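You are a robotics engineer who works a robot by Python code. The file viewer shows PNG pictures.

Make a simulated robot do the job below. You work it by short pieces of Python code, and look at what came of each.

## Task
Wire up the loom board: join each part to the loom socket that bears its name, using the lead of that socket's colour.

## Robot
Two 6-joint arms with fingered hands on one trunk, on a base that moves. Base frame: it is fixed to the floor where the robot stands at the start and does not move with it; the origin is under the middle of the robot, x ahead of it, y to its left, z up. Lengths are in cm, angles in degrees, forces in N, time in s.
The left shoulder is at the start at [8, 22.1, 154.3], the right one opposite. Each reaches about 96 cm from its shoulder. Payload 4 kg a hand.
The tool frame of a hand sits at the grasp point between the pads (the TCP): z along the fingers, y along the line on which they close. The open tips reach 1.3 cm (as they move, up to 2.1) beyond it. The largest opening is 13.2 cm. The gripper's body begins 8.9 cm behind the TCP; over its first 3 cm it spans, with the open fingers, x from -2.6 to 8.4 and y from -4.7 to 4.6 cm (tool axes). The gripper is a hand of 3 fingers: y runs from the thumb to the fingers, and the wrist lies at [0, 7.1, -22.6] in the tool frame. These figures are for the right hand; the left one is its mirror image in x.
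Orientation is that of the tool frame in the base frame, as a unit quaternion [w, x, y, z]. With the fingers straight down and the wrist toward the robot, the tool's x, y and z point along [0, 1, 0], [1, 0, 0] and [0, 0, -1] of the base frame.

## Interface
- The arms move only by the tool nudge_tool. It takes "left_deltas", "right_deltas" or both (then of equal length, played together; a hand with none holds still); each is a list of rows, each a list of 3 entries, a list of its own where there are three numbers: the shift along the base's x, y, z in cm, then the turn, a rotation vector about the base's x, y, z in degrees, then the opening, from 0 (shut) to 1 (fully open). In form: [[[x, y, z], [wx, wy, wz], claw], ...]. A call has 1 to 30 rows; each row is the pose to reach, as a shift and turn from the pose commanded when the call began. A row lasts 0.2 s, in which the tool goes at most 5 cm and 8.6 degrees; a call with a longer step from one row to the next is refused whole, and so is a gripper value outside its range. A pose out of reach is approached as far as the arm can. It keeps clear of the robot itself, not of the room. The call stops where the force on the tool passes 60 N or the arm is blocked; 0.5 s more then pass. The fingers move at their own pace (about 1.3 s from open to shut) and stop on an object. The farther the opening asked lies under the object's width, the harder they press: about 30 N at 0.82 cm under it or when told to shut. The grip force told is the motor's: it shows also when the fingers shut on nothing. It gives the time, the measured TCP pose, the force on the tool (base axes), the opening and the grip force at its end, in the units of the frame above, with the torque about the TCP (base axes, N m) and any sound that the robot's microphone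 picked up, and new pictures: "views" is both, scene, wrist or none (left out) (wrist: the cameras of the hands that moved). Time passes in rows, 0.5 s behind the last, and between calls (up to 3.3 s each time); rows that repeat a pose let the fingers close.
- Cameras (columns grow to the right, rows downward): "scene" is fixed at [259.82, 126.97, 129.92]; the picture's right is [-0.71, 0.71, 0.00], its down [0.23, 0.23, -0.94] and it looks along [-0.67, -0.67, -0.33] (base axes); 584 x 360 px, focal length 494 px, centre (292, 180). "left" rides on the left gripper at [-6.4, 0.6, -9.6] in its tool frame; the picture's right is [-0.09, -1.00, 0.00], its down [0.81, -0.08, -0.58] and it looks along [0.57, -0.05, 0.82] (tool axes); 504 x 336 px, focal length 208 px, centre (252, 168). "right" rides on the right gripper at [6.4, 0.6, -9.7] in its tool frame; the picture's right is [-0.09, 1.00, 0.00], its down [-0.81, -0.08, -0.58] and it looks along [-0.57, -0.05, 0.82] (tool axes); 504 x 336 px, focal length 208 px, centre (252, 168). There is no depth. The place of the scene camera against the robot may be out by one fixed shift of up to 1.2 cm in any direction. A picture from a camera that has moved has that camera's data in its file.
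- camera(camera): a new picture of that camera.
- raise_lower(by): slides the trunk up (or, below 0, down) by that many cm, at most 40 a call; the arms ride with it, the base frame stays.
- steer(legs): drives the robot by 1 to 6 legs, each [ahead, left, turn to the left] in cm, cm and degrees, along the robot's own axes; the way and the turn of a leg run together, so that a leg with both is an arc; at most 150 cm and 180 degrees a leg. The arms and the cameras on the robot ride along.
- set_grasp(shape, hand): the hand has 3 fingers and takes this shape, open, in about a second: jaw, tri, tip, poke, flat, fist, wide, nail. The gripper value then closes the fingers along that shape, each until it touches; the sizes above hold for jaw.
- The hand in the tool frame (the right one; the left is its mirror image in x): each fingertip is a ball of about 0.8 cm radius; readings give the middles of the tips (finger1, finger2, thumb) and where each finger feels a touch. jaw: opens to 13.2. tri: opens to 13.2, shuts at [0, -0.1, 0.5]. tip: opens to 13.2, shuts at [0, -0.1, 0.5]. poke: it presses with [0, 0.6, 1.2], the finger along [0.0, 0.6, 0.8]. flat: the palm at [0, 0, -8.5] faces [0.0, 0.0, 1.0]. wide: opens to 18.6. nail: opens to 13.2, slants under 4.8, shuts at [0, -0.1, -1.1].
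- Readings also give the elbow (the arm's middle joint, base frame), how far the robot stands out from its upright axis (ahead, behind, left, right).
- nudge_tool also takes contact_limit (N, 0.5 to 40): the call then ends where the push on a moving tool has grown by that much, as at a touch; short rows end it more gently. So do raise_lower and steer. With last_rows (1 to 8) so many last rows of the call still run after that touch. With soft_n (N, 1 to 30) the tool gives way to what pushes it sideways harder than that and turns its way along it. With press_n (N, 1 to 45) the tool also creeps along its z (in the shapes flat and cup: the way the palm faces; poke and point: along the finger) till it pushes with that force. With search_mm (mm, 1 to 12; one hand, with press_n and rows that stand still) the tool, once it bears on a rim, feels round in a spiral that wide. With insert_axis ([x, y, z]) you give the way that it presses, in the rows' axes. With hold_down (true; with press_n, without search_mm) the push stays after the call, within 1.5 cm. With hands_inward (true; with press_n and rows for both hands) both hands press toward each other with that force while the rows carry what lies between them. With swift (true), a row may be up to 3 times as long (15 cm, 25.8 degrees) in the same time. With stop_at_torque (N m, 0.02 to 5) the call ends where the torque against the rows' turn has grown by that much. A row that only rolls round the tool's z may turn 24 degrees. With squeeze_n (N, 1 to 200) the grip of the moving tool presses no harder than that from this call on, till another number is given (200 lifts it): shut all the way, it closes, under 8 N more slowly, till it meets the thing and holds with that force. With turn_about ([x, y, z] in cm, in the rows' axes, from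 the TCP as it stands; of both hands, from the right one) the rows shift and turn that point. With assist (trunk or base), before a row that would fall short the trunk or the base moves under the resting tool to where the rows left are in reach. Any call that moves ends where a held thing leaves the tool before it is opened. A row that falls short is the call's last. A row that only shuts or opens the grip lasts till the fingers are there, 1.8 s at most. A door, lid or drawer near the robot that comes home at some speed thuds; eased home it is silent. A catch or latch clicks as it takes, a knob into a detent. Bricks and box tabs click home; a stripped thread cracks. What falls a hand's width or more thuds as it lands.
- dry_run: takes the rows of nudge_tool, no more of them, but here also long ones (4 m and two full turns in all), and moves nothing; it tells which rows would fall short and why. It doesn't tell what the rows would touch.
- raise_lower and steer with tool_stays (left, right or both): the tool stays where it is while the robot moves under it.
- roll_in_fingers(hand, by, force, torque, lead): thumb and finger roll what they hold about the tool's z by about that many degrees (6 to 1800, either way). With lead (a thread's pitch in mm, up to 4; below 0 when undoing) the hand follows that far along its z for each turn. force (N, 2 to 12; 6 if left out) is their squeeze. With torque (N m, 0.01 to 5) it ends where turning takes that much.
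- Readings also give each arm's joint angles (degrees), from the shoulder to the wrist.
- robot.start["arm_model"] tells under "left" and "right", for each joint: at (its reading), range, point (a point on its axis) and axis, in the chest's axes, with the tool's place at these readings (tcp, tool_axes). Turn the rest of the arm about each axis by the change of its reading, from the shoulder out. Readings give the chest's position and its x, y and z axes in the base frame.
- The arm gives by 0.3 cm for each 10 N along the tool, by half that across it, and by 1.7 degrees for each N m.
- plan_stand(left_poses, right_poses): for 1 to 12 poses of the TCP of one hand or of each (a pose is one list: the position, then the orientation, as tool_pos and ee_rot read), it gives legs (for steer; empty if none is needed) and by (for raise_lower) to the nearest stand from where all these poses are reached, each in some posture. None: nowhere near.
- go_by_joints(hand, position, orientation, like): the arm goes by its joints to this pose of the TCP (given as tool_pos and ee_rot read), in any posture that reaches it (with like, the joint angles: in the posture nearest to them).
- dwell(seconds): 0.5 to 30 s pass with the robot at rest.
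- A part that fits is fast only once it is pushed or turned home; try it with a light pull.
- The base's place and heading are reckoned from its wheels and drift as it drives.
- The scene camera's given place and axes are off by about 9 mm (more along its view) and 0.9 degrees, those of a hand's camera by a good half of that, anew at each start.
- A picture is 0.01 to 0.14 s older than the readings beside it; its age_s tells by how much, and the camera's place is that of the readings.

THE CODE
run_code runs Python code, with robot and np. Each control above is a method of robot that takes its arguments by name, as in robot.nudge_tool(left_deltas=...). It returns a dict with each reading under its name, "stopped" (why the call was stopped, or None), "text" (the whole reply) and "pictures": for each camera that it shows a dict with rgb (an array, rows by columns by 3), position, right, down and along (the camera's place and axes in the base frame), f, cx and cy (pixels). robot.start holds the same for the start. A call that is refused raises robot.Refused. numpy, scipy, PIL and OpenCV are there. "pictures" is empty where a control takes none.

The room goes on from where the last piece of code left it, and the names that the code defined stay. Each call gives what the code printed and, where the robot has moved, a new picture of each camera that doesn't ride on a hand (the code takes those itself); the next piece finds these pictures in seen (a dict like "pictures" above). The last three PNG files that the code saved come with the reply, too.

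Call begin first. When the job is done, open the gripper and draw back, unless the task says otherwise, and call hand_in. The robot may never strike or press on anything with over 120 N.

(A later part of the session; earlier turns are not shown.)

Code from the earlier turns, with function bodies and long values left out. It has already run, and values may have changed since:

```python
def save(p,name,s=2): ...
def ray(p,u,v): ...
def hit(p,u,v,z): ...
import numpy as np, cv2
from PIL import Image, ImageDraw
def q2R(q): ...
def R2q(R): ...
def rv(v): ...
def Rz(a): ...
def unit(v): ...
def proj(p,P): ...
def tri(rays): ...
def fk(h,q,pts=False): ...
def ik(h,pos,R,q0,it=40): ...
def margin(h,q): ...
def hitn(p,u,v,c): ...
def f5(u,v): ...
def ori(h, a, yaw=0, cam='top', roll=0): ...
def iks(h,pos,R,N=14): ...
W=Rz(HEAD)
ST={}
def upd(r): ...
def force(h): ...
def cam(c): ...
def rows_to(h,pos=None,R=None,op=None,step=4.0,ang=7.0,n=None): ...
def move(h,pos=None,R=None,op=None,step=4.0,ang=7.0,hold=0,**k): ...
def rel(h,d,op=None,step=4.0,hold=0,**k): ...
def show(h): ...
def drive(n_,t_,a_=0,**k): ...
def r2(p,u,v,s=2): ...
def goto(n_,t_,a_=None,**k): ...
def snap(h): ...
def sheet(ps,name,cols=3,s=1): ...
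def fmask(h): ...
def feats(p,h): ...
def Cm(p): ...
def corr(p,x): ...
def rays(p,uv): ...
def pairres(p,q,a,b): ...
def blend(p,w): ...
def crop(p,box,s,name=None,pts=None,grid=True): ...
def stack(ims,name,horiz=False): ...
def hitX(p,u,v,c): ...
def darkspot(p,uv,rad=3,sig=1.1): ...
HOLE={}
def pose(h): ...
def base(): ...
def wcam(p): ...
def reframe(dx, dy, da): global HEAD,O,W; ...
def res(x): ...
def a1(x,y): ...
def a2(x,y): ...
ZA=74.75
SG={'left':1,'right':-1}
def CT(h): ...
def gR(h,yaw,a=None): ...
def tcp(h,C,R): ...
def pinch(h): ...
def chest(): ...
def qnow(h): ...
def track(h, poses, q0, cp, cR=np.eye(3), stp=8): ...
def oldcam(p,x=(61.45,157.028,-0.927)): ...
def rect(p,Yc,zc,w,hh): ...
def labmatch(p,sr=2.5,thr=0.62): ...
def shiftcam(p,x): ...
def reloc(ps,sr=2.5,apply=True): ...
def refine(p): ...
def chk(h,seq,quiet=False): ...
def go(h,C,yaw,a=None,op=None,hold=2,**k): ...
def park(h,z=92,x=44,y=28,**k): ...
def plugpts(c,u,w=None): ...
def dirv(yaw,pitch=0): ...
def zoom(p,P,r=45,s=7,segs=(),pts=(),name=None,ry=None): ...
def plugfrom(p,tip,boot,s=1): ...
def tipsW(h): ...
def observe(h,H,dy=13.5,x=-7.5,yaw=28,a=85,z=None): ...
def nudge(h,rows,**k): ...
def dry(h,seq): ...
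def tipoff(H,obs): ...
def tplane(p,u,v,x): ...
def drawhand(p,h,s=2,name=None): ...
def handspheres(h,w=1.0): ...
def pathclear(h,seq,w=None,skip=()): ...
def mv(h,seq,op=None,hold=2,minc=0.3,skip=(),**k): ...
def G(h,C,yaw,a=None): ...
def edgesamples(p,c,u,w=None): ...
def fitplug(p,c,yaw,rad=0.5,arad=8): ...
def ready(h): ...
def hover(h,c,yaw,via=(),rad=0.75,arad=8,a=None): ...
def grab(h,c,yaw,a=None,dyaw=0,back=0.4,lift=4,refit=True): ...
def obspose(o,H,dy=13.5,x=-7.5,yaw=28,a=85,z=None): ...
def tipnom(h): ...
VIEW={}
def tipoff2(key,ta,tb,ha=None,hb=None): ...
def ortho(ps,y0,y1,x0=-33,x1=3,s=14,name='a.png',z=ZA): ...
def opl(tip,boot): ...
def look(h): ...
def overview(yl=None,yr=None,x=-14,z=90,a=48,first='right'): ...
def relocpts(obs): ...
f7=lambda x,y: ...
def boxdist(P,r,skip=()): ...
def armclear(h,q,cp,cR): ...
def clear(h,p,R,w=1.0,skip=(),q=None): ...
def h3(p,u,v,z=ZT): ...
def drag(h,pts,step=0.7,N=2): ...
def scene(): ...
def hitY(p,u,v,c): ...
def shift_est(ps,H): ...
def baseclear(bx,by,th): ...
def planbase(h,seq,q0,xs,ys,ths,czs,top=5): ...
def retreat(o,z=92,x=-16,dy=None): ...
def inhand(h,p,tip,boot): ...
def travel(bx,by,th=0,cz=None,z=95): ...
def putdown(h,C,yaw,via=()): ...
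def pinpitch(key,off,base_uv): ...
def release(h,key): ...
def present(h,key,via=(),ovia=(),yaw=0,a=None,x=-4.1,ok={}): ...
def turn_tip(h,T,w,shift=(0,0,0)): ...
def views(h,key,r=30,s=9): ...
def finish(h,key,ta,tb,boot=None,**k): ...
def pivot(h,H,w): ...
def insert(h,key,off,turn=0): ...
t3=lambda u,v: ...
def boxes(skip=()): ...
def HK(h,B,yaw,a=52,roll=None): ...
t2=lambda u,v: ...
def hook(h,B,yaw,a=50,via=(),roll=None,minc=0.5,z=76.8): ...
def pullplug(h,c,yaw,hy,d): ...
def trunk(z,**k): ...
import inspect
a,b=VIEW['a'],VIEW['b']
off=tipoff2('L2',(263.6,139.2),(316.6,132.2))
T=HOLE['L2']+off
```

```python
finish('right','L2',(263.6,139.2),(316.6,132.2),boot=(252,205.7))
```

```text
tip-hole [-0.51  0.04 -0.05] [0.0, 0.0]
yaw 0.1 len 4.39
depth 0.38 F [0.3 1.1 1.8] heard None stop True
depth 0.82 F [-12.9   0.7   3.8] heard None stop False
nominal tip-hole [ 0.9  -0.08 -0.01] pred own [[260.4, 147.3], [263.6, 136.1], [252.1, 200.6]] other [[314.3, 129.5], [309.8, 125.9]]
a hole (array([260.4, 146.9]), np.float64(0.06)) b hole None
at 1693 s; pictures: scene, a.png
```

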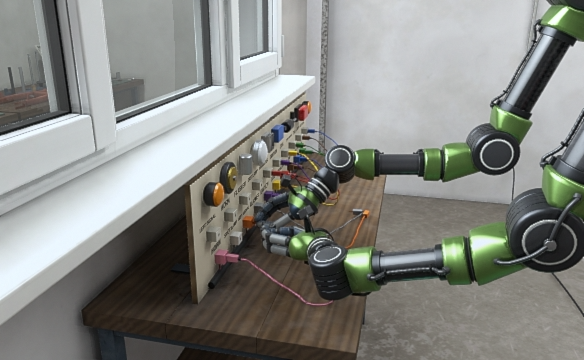

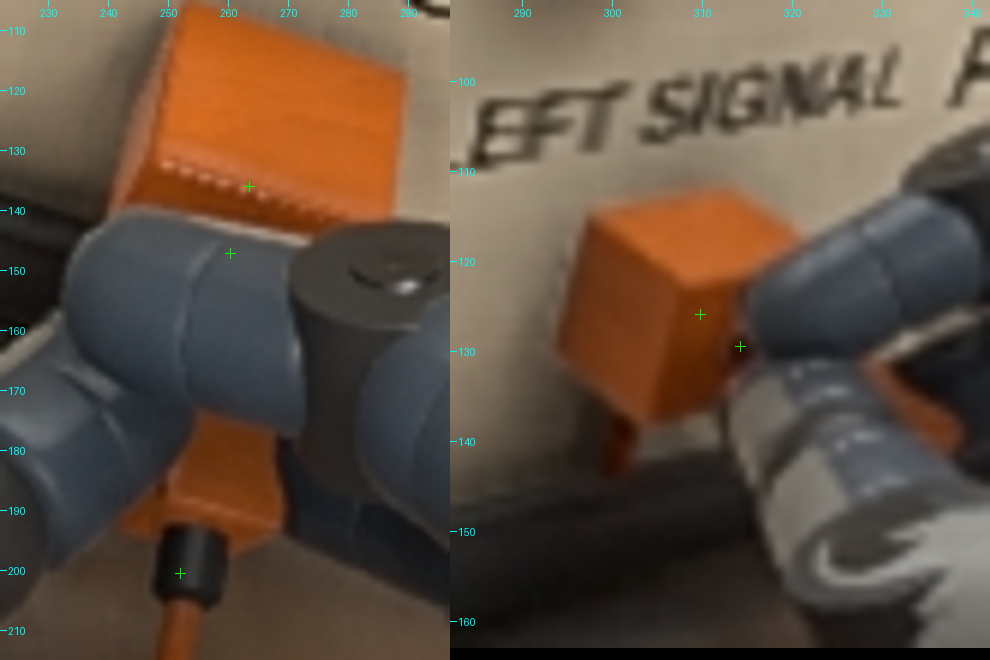

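```python
print(force('right'),pinch('right')-HOLE['L2']);print({k:(v-HOLE['L2']).round(2) for k,v in tipsW('right').items()} if isinstance(tipsW('right'),dict) else (np.array(tipsW('right'))-HOLE['L2']).round(2))
r=robot.dwell(seconds=0.5);print(r['text'])
a,b=VIEW['a'],VIEW['b']
stack([crop(a,(215,100,300,225),6),crop(b,(290,105,350,165),12)],'a.png',True)
```

```text
[3.737 2.022 0.3  ] [-1.897 -0.093  0.201]
[[-1.48  0.91  1.71]
 [-1.9  -1.47  0.22]
 [-1.89  0.95  0.45]]
t: 1695.6
left_tool_pos: [193.92, 62.19, 83.23]
left_ee_rot: [0.505, 0.489, 0.553, -0.447]
left_force: [-0.3, 0.3, 0.1]
left_mean force: [-0.07, -0.21, -0.16]
left_wrist_torque: [-0.02, 0.01, 0.01]
left_width: 0.0
left_gripper_force: 14.8
left_shape: tip
left_fingertips: [[-1.21, 0.23, 0.42], [1.14, 0.19, 0.46], [0.04, -0.18, 0.27]]
left_joint angles: [-5.0, 10.3, 0.0, 63.3, 94.2, -62.5, -13.2]
left_elbow: [182.24, 113.24, 99.26]
right_tool_pos: [186.56, 50.16, 80.1]
right_ee_rot: [0.318, 0.835, -0.226, 0.387]
right_force: [4.2, -2.3, 1.0]
right_mean force: [4.37, -2.42, 0.61]
right_wrist_torque: [-0.01, -0.04, 0.03]
right_width: 0.34
right_gripper_force: 21.7
right_shape: tip
right_fingertips: [[1.2, -0.32, 0.07], [-1.16, 1.23, 0.43], [0.03, -0.89, 0.34]]
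right_touch: [-, [-0.91, 0.68, 0.32], [-0.09, -0.39, 0.25]]
right_joint angles: [-5.4, 13.5, 0.0, 73.7, 43.2, -52.7, 33.7]
right_elbow: [148.99, 87.6, 99.25]
trunk travel left (down, up): [-60.2, 23.8]
robot x, y, heading: [154.44, 116.19, -55.5]
stands out: [74.3, 29.0, 29.9, 29.9]
chest position: [154.8, 115.94, 135.0]
chest axes: [[0.5655, -0.8248, -0.0029], [0.8248, 0.5655, -0.0003], [0.0019, -0.0023, 1.0]]
at 1696 s; pictures: scene, a.png
```

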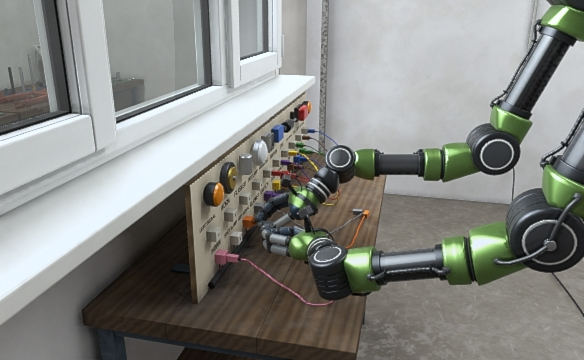

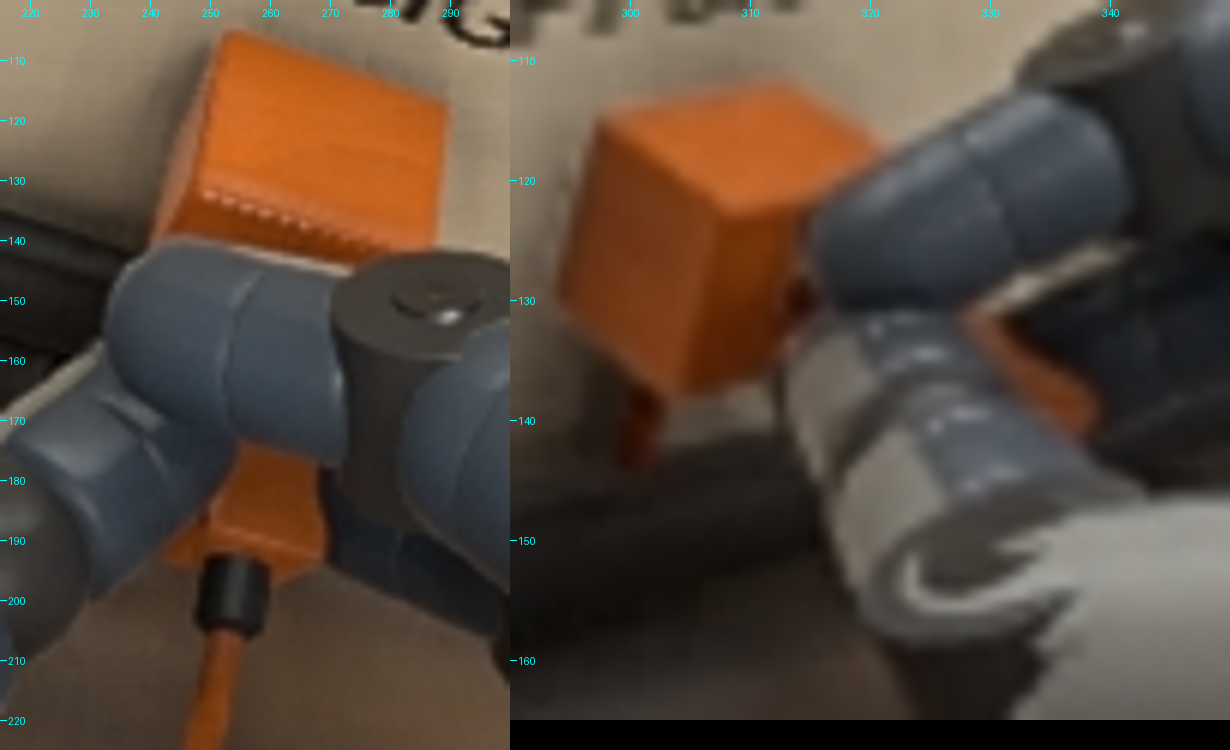

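```python
H=HOLE['L2']
rel('right',[0.15,0,0],step=0.15,hold=3);print(force('right').round(1))
pivot('right',H+[0.3,0,0],[0,5,0])
def push(h,key,n=10,lim=15,d=0.08,sq=22):
    r=upd(getattr(robot,'nudge_tool')(**{h+'_deltas':[[(W@np.array([d*(i+1),0,0])).tolist(),[0,0,0],0.0] for i in range(n)]},contact_limit=lim,squeeze_n=sq))
    print('pinch',(pinch(h)-HOLE[key]).round(2),'F',force(h).round(1),'heard',r.get('heard'),'stop',r['stopped']);return r
r=push('right','L2',n=11)
```

```text
[3.2 1.6 0.9]
pivot F [ 0.1  1.6 -0.5] [-2.5  -0.02  0.41]
pinch [-1.53 -0.05  0.36] F [-8.7  1.6  2.3] heard snap stop None
at 1703 s; pictures: scene
```

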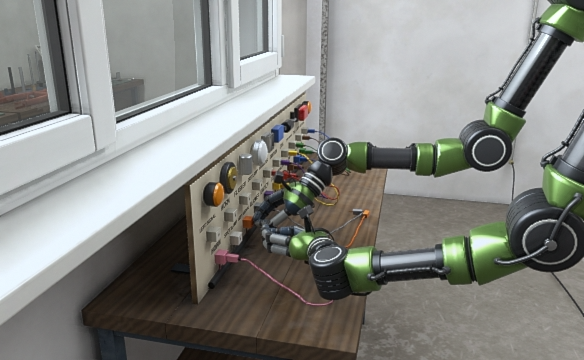

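```python
release('right','L2').save('a.png')
```

```text
pull [ 2.4  2.4 -0.8] moved -0.04
at 1710 s; pictures: scene, a.png
```

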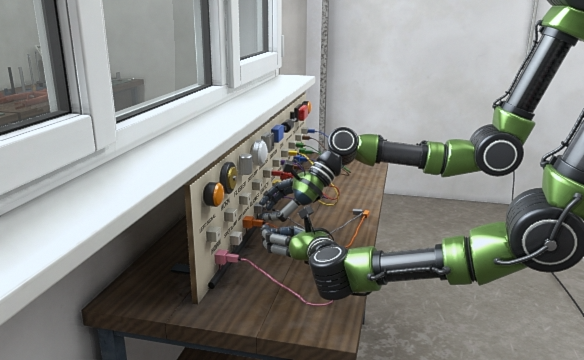

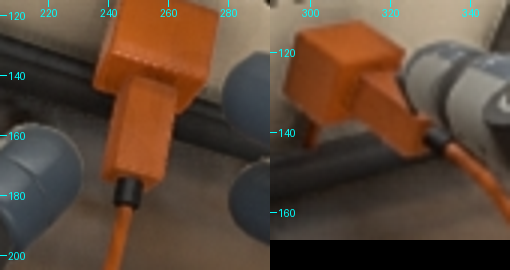

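```python
retreat('right',z=93);retreat('left',z=93)
print(base())
goto(-78,18,0)
mv('right',[G('right',[-22,-6,93],0,40)],op=0.6)
mv('left',[G('left',[-22,26,93],0,40)],op=0.6)
pl,pr=look('left'),look('right')
stack([Image.fromarray(pl['rgb']).resize((1008,672)),Image.fromarray(pr['rgb']).resize((1008,672))],'b.png',False) if 'Image' in globals() else None
ortho([pl,pr],-20,50)
```

```text
[-74.538  34.701  -0.519]
at 1723 s; pictures: scene, b.png, a.png
```

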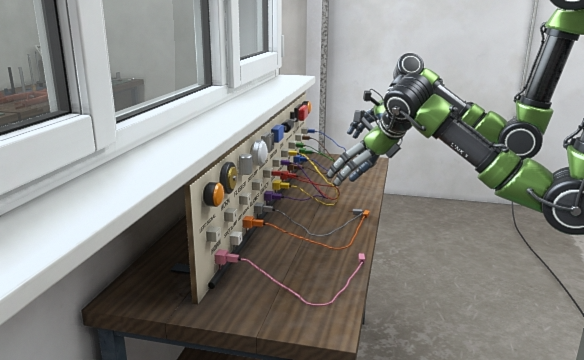

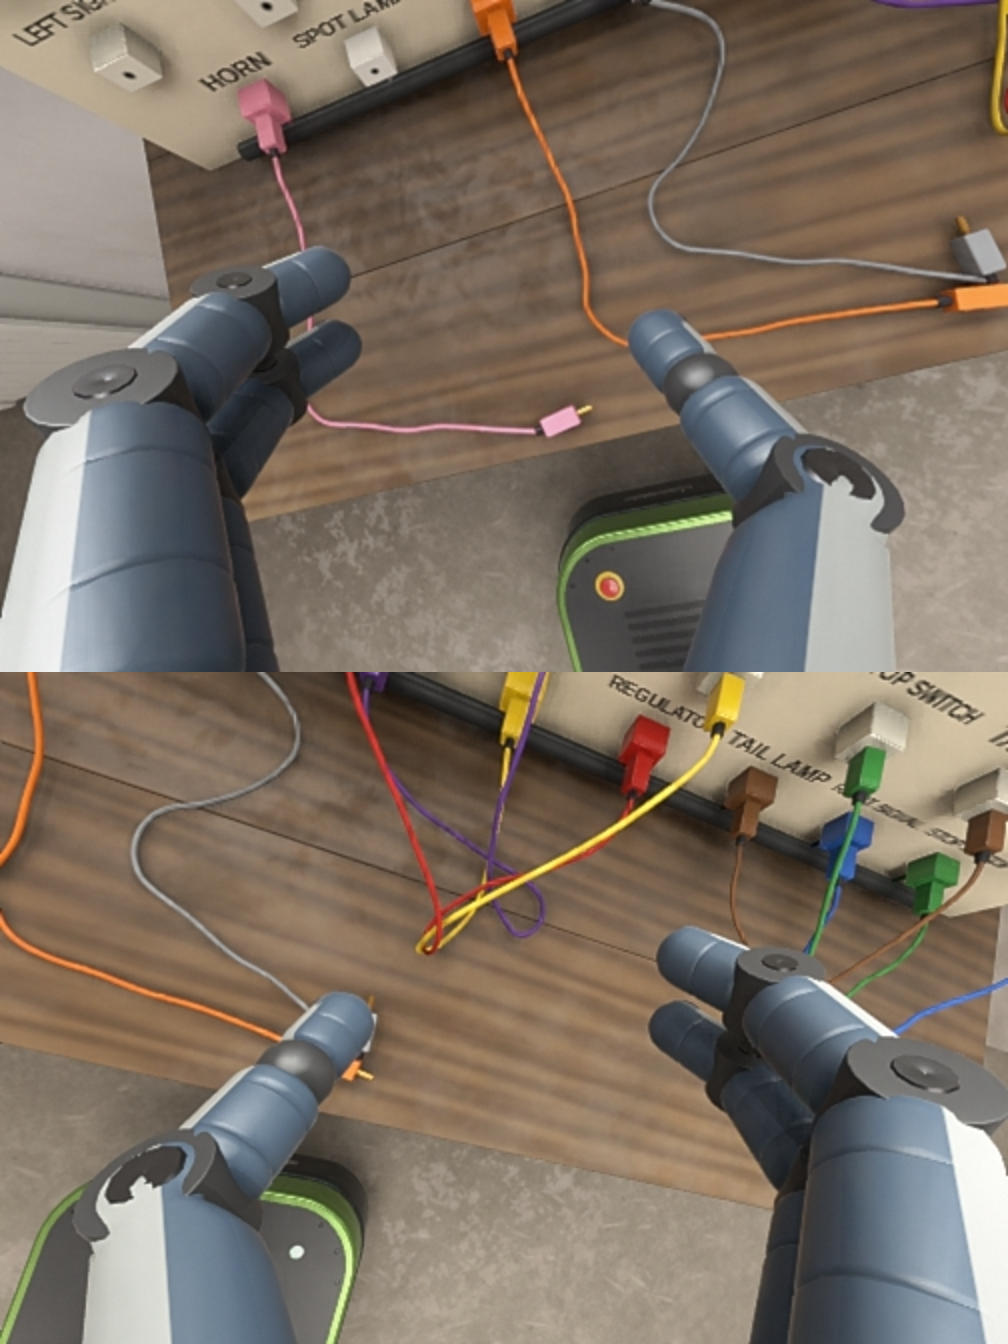

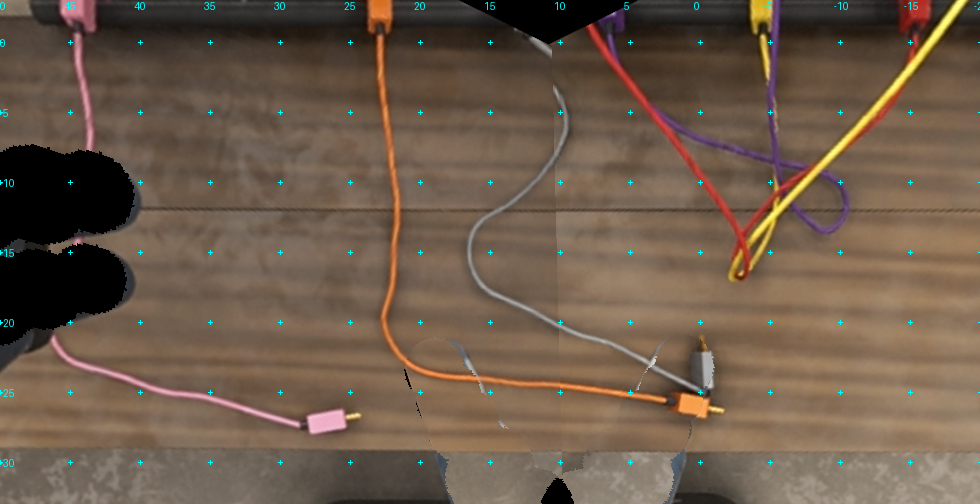

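```python
goto(-76,8,0)
mv('right',[G('right',[-22,-18,93],0,45)],op=0.3)
trunk(127,tool_stays='both')
hook('left',(-20.6,19.8),0,50)
drag('left',[(0.5,8.0)])
rel('left',[0,-0.8,3],step=1)
mv('left',[G('left',[-20,24,90],0,40)],op=0.6)
pl=look('left')
ortho([pl],-10,40)
```

```text
hook at [-20.44  19.81  74.89]
[-20.06   27.796  74.772] [ 0.597 -1.762  2.3  ] None
at 1745 s; pictures: scene, a.png
```

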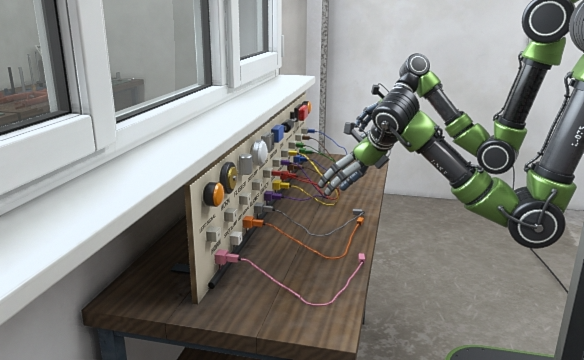

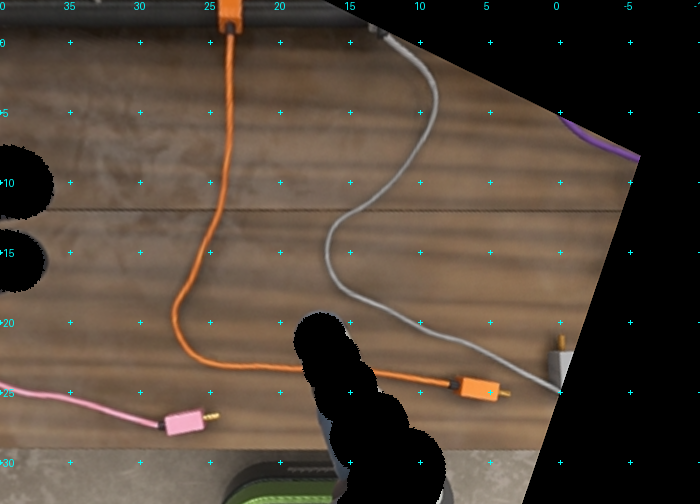

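```python
mv('left',[G('left',[-22,36,93],0)],op=0.3)
goto(-78,20,0)
res=hover('right',np.array([-23.3,-0.2,ZA]),0)
print(res)
```

```text
fit [-23.37  -0.37] 3.8 moved [-0.07 -0.17] 3.8 score 2.57
({'position': array([-28.749,   2.424,  89.773]), 'right': array([ 0.161, -0.943,  0.293]), 'down': array([-0.88 , -0.272, -0.391]), 'along': array([ 0.448, -0.194, -0.873]), 'f': 208.4, 'cx': 252.0, 'cy': 168.0, 'age_s': 0.09, 'rgb': array([[[139, 111,  88],
        [140, 113,  89],
        [140, 114,  90],
        ...,
        [188, 170, 142],
        [186, 169, 141],
        [182, 164, 136]],

       [[137, 111,  89],
        [136, 111,  88],
        [138, 113,  89],
        ...,
        [186, 169, 141],
        [187, 169, 141],
        [184, 166, 138]],

       [[133, 109,  87],
        [133, 110,  87],
        [135, 111,  88],
        ...,
        [179, 162, 134],
        [180, 164, 135],
        [178, 161, 133]],

       ...,

       [[113, 102,  90],
        [114, 103,  90],
        [114, 102,  90],
        ...,
        [255, 255, 250],
        [255, 255, 250],
        [255, 255, 252]],

       [[113, 102,  90],
        [112, 101,  88],
        [112, 101,  88],
        ...,
        [255, 255, 248],
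        [254, 255, 249],
        [255, 255, 251]],

       [[111, 100,  87],
        [109,  98,  86],
        [111, 100,  87],
        ...,
        [255, 255, 248],
        [254, 255, 249],
        [254, 254, 249]]], shape=(336, 504, 3), dtype=uint8), 'tp': array([-23.918,  -0.072,  79.88 ]), 'tR': array([[ 0.455,  0.206,  0.866],
       [ 0.418, -0.908, -0.004],
       [ 0.786,  0.364, -0.5  ]]), 'h': 'right', 'base': array([-77.808,  19.665,  -0.019]), 'w': 3.97}, array([-23.369,  -0.368,  74.75 ]), np.float64(3.7955163669781564))
at 1750 s; pictures: scene
```

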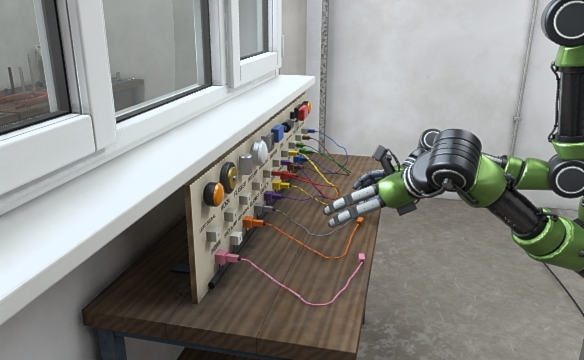

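```python
p,c,yw=res
zoom(p,c,r=45,s=8,pts=[c,c+2.65*dirv(yw),c-1.75*dirv(yw)]).save('a.png')
```

```text
at 1750 s; pictures: a.png
```

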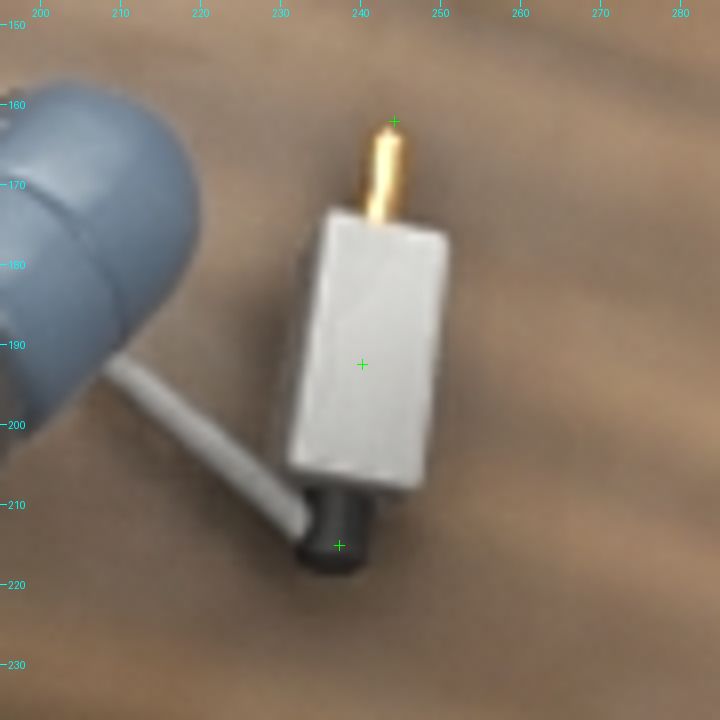

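```python
out=grab('right',c,yw,back=0.25,lift=4)
print(ST['right_width'],ST['right_gripper_force'],ST.get('right_touch'))
p=look('right');crop(p,(180,110,330,260),5).save('b.png')
```

```text
fit [-23.48  -0.34] 3.2 moved [-0.11  0.03] -0.6 score 2.15
touch z 75.26 74.94 w 0.71 g 15.4 [None, [-0.88, 0.93, 0.33], [-0.2, -0.19, 0.32]] [[1.26, 0.21, 0.1], [-1.13, 1.39, 0.63], [-0.04, -0.82, 0.2]]
0.71 15.4 [None, [-0.88, 0.93, 0.33], [-0.2, -0.19, 0.32]]
at 1762 s; pictures: scene, a.png, b.png
```

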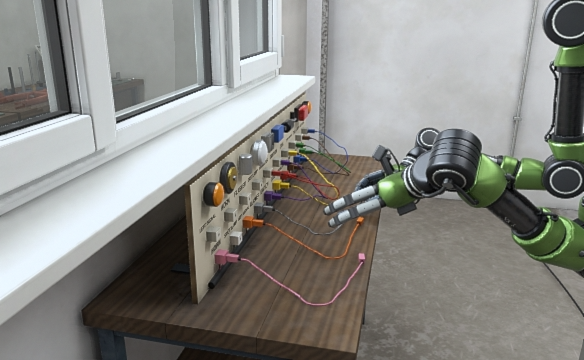

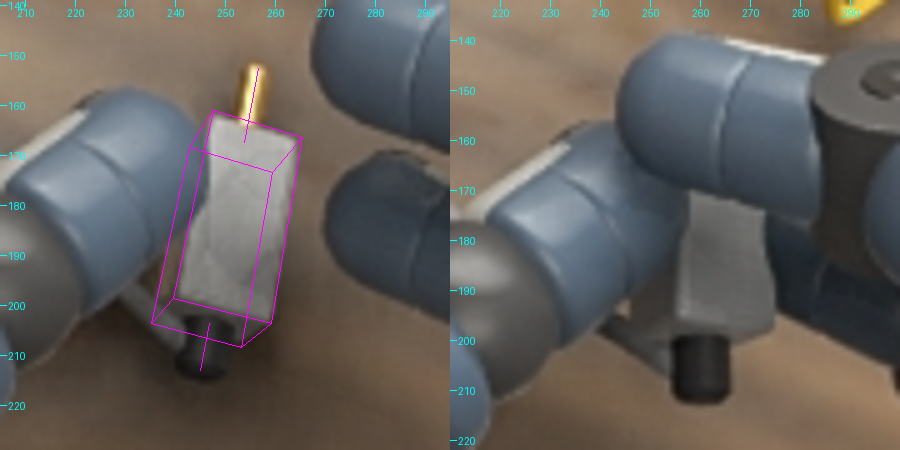

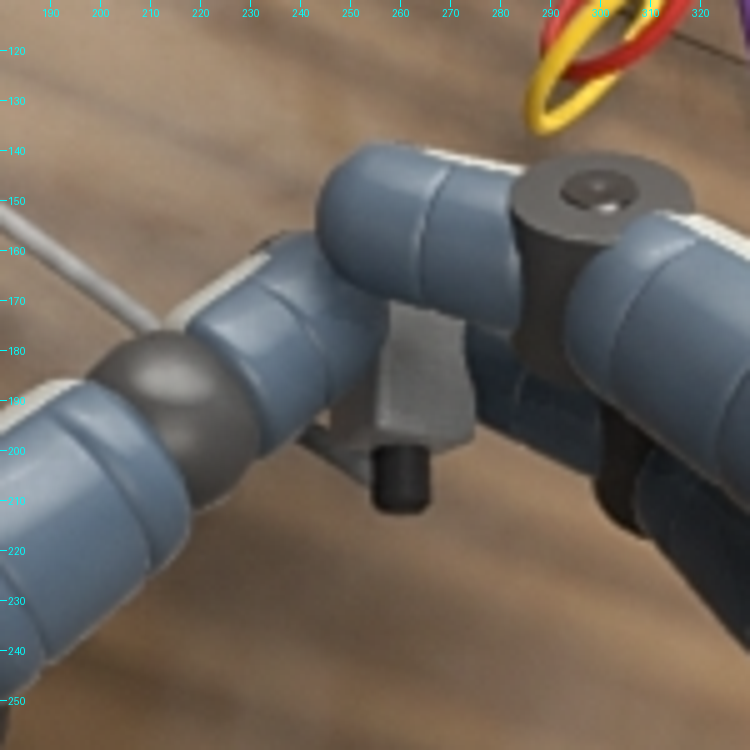

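```python
mv('right',[G('right',[-20,1,88],0)],step=2.5)
trunk(137,tool_stays='both')
goto(-73,42,0)
present('right','U2')
```

```text
shift 14 [ 0.26 -0.29]
grip 15.3
nominal tip-hole [-1.15 -0.01  0.07] pred own [[262.5, 124.9], [260.6, 138.3], [248.9, 203.8]] other [[331.7, 89.7], [340.1, 92.9]]
a hole (array([263.6, 125.6]), np.float64(0.57)) b hole (array([332.1,  89.9]), np.float64(0.53))
at 1773 s; pictures: scene, a.png
```

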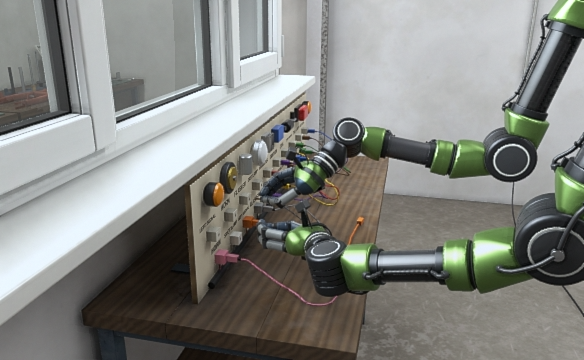

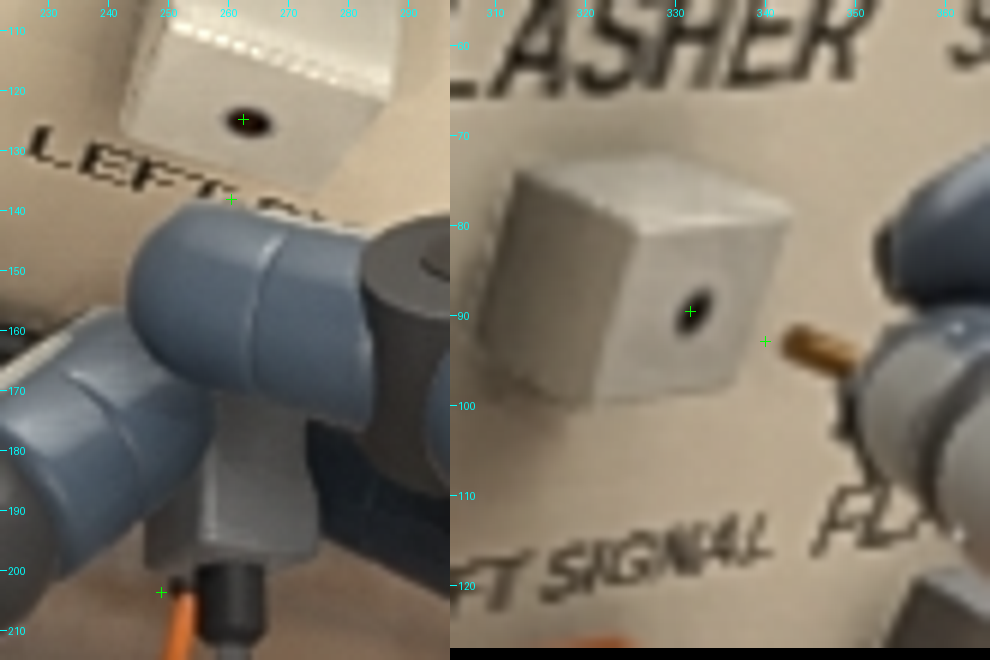

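```python
H=HOLE['U2']
b1=VIEW['b'];a1=VIEW['a']
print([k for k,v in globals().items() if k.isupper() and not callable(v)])
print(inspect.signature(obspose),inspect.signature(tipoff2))
mv('left',[obspose('left',H,z=94,x=-7.5,dy=14,a=85)],op=0.0)
views('right','U2')
```

```text
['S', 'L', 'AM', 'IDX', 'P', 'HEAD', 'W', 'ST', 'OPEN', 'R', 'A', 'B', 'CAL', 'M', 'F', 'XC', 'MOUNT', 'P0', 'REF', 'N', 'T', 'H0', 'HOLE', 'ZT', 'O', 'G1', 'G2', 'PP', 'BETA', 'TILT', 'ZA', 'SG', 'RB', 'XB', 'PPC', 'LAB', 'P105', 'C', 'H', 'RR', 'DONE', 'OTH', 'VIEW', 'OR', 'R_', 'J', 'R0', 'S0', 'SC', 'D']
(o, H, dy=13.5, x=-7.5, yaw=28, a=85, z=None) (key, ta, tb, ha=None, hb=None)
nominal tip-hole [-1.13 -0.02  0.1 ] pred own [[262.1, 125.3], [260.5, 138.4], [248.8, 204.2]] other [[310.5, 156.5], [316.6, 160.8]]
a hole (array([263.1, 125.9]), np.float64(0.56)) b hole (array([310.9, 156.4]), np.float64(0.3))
at 1774 s; pictures: scene, a.png
```

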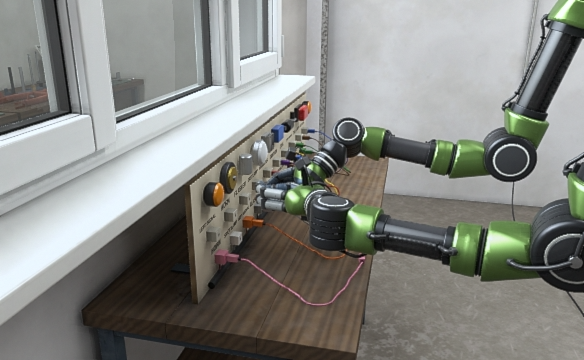

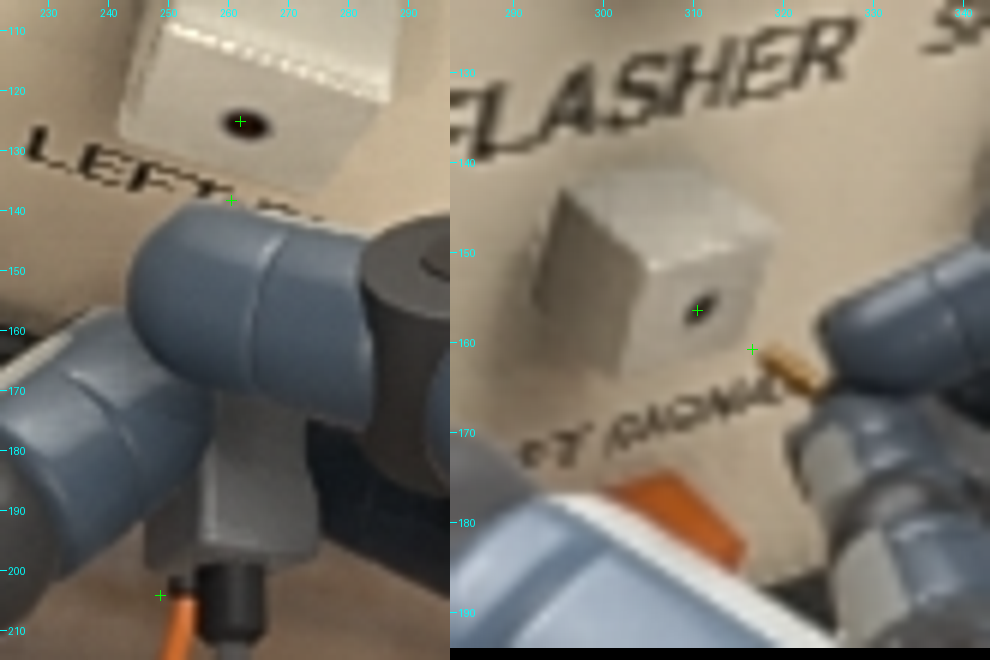

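```python
from scipy.optimize import least_squares
a,b2=VIEW['a'],VIEW['b']
def tri_rel(H,obs):
    def f(x): return np.concatenate([proj(p,H+x)+(p['hole']-proj(p,H))-np.array(uv) for p,uv in obs])
    s=least_squares(f,[-1,0,0]);print('off',s.x.round(2),'res',s.fun.round(2),'sd/px',np.sqrt(np.diag(np.linalg.inv(s.jac.T@s.jac))).round(2));return s.x
off=tri_rel(H,[(b1,(342.6,92.8)),(b2,(318.2,161.2))])
print('own tip would be',proj(a,H+off)+a['hole']-proj(a,H))
# full pose fit: tip offset, yaw, pitch; axis must pass own-view boot points, pin in observer views
def linedist(p,T,u,uv):
    d=p['hole']-proj(p,H);q=proj(p,[T,T-2*u])+d;e=unit(q[1]-q[0]);w=np.array(uv)-q[0];return e[0]*w[1]-e[1]*w[0]
def f(x):
    T=H+x[:3];u=Rz(x[3])@rv([0,-x[4],0])@np.array([1,0,0])
    pr=lambda p,P:proj(p,P)+p['hole']-proj(p,H)
    return np.r_[pr(b1,T)-[342.6,92.8],pr(b2,T)-[318.2,161.2],pr(a,T-4.4*u)-[260.4,210.3],linedist(a,T,u,(260.3,200))*1.0,linedist(b1,T,u,(349.5,95.4)),linedist(b2,T,u,(323,164.7))]
s=least_squares(f,[-1.3,0,0,8,0]);print(s.x.round(2),s.fun.round(2),np.sqrt(np.diag(np.linalg.inv(s.jac.T@s.jac))).round(2))
stack([crop(b1,(325,80,360,105),14),crop(b2,(303,148,338,173),14),crop(a,(240,165,285,220),9)],'a.png',True)
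```

```text
off [-1.38  0.02  0.2 ] res [-0.1  -0.04  0.13  0.05] sd/px [0.3  0.39 0.21]
own tip would be [260.858 141.226]
[-1.4   0.05  0.21  8.43 -1.46] [-0.15 -0.04  0.06  0.14 -0.05  0.02  0.05 -0.03  0.2 ] [0.15 0.21 0.1  2.24 5.45]
at 1774 s; pictures: a.png
```

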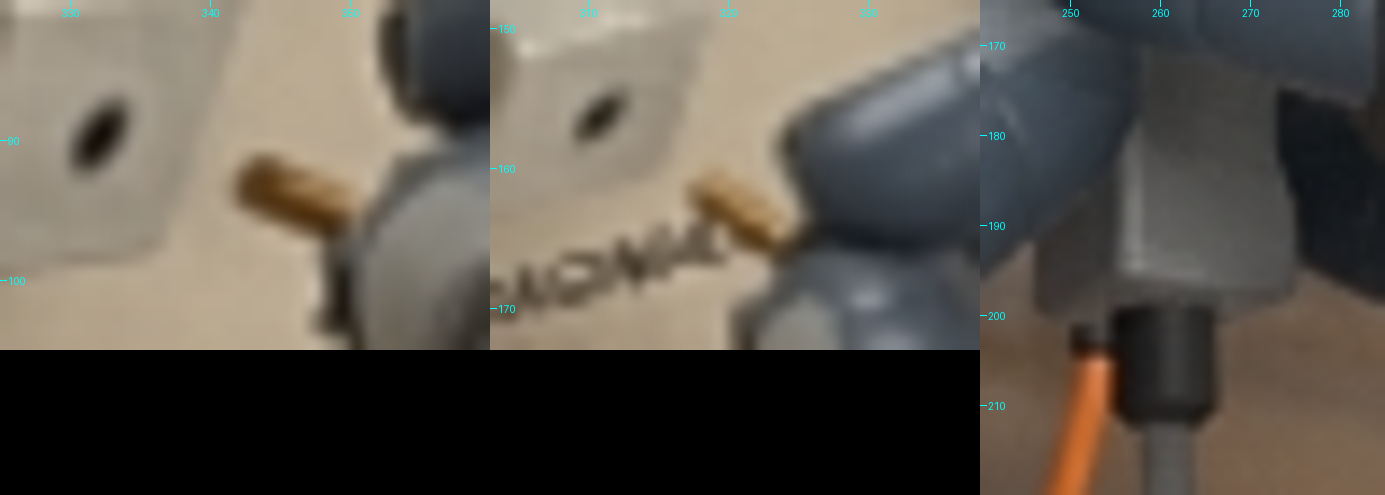

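```python
T=H+s.x[:3]
turn_tip('right',T,[0,0,-8],shift=[0.85,-0.05,-0.21])
views('right','U2')
a,b=VIEW['a'],VIEW['b']
stack([crop(a,(235,115,290,220),7),crop(b,(298,143,338,178),16)],'b.png',True)
```

```text
nominal tip-hole [-0.36 -0.1  -0.2 ] pred own [[259.5, 132.9], [259.9, 139.5], [258.6, 206.9]] other [[310.3, 156.9], [312.2, 159.5]]
a hole (array([260.4, 133.1]), np.float64(0.58)) b hole (array([310.6, 156.9]), np.float64(0.28))
at 1775 s; pictures: scene, a.png, b.png
```

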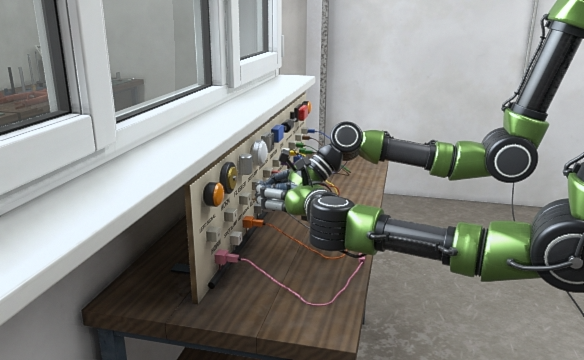

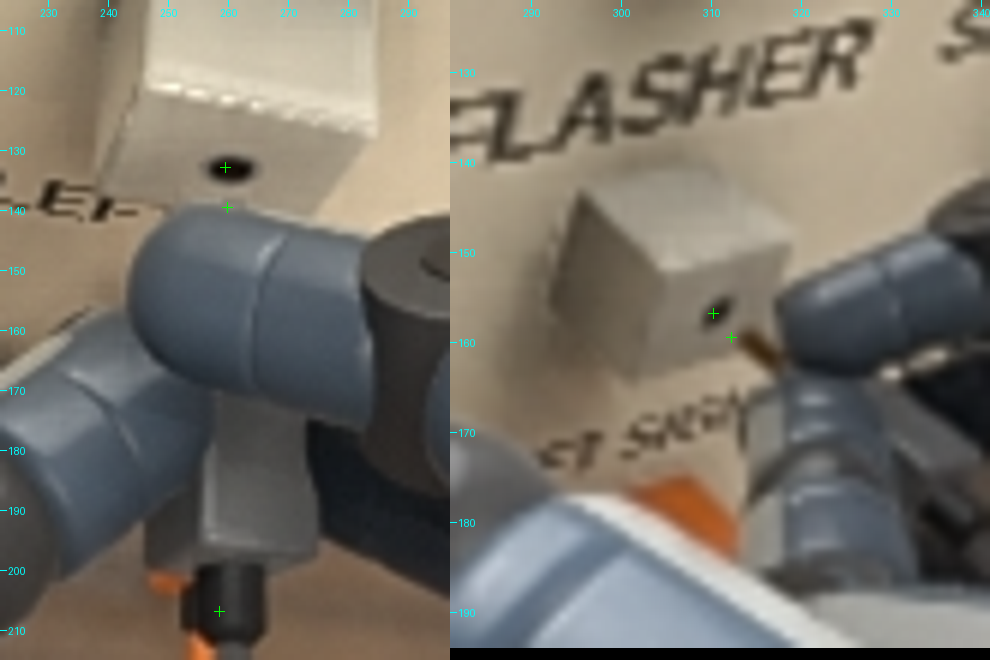

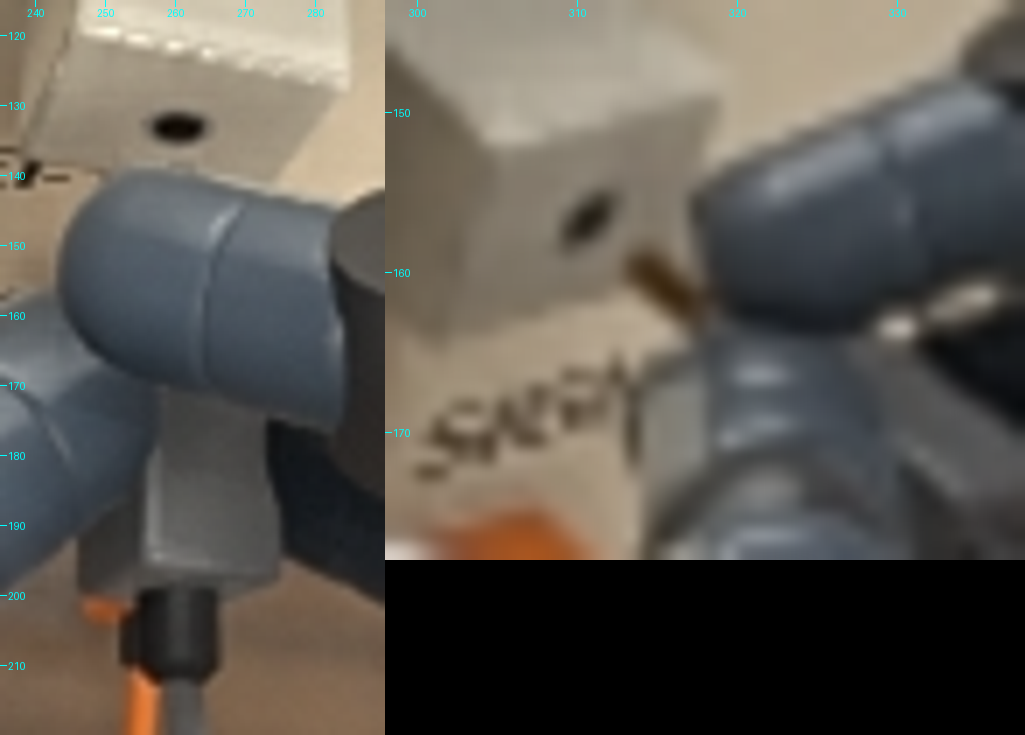

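```python
finish('right','U2',(260.5,141.2),(313.9,159.6),boot=(260.4,210.3))
```

```text
tip-hole [-0.61 -0.02 -0.  ] [0.01, 0.01]
yaw 0.9 len 4.36
depth 0.85 F [-1.3 -0.5 -0.1] heard None stop True
depth 1.23 F [-8.6 -0.4  1.4] heard snap stop False
pull [ 2.4 -0.2  0.3] moved -0.08
at 1787 s; pictures: scene, b.png
```

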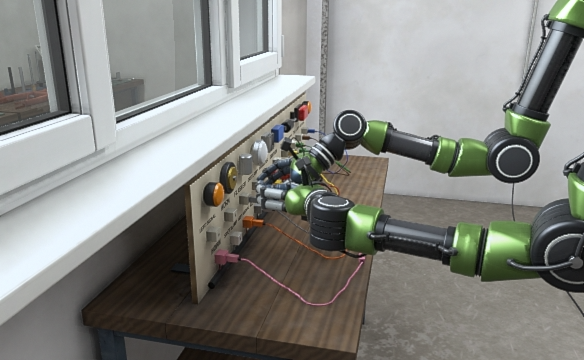

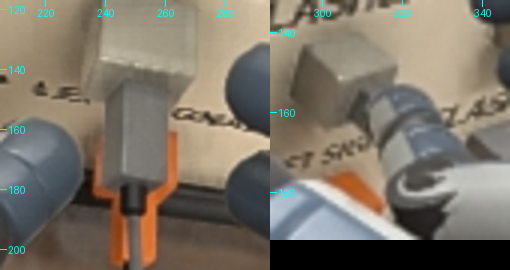

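```python
retreat('left',z=96);retreat('right',z=96)
goto(-84,42,0)
b=base()
for h in('left','right'): mv(h,[G(h,[b[0]+56,b[1]+SG[h]*26,96],0)],op=0.3,hold=0)
pl,pr=look('left'),look('right')
ortho([pl,pr],-5,60)
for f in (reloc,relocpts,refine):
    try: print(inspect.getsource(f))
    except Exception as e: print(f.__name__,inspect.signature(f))
goto(-84,-20,0)
mv('right',[G('right',[-28,-46,96],0,70)],op=0.6);mv('left',[G('left',[-28,6,96],0,70)],op=0.6)
pl,pr=look('left'),look('right')
print(reloc([pl,pr],3.0));print(base())
stack([Image.fromarray(pl['rgb']),Image.fromarray(pr['rgb'])],'b.png',True)
```

```text
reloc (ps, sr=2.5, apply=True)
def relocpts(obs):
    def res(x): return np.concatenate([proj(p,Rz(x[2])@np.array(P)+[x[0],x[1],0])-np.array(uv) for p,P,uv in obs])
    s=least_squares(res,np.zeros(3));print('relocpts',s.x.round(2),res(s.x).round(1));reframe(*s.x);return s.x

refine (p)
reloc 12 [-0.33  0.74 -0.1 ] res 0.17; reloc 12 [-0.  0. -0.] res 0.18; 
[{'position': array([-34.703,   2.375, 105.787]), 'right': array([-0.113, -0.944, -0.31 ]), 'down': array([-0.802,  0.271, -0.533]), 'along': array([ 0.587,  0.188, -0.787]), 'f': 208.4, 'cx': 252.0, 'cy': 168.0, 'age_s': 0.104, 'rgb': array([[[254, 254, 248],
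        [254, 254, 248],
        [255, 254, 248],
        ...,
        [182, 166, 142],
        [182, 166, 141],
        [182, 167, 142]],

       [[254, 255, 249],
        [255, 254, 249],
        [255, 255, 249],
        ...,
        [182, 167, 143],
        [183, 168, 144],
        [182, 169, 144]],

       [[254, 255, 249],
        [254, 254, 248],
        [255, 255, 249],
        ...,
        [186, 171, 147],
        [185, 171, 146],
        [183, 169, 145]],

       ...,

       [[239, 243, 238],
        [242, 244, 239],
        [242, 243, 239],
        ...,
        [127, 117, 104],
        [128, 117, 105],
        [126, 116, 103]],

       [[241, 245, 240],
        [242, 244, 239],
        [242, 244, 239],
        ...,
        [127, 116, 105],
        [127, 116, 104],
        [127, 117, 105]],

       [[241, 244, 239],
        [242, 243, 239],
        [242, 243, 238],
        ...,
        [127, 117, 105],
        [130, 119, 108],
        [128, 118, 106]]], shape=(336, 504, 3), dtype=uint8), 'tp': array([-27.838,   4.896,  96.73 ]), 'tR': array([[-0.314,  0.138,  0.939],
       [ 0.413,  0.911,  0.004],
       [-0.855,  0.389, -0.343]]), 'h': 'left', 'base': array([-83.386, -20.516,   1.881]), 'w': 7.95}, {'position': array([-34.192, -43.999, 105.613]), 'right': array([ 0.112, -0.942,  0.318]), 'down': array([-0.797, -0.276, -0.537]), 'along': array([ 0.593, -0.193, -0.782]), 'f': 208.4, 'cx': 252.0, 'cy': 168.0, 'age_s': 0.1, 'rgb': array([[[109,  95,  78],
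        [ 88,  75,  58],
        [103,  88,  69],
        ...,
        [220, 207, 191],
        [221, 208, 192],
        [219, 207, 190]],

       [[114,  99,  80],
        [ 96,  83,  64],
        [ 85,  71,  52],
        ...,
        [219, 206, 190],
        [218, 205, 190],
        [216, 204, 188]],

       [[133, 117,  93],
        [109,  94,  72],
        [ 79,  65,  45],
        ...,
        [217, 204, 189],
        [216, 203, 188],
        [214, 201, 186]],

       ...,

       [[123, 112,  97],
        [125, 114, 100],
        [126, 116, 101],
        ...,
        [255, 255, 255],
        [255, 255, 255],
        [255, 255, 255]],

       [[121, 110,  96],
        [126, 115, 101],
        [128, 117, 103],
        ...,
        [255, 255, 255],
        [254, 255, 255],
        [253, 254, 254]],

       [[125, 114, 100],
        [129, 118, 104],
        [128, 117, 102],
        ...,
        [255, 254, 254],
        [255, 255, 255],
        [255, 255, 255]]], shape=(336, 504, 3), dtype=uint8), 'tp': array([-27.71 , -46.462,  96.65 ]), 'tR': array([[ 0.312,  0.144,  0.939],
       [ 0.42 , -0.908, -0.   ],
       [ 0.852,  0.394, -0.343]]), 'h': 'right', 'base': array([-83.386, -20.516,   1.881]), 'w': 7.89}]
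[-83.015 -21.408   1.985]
at 1802 s; pictures: scene, a.png, b.png
```

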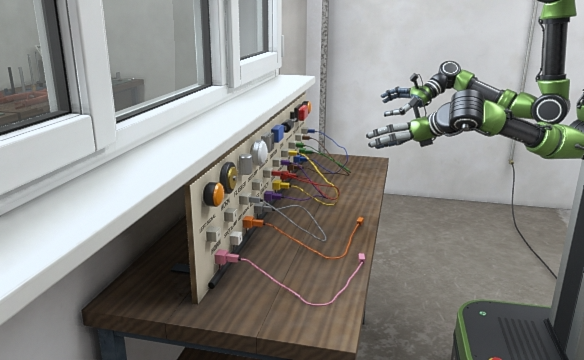

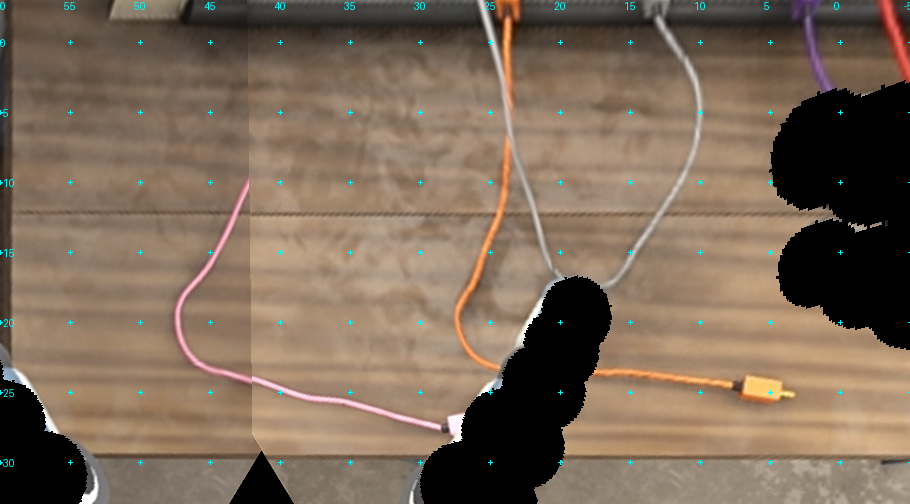

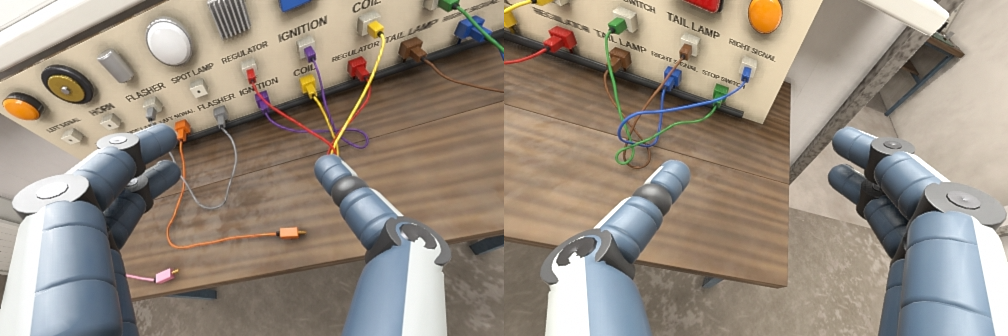

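```python
for h in('left','right'): rel(h,[0,0,0],op=0.3,hold=1)
goto(-84,-128,0);print(base())
goto(base()[0],base()[1],75);print(base())
trunk(112,tool_stays='both')
print(pose('left')[0],pose('right')[0])
mv('right',[(np.array([-44,-76,88.]),ori('right',88,75))],op=0.6)
mv('left',[(np.array([-92,-64,88.]),ori('left',88,75))],op=0.3)
pr=look('right')
PTS=[(2.2,-52.1,74.1),(-3.2,-41.4,79.2),(-3.2,-45,86.2),(-29.4,-59.3,74.1),(23.3,-59.3,74.1)]
crop(pr,(0,0,504,336),2,pts=proj(pr,PTS)).save('a.png')
```

```text
[ -84.063 -130.432    0.985]
[ -84.227 -130.195   76.585]
[-94.76  -70.173  96.79 ] [-45.075 -83.816  96.79 ]
at 1823 s; pictures: scene, a.png
```

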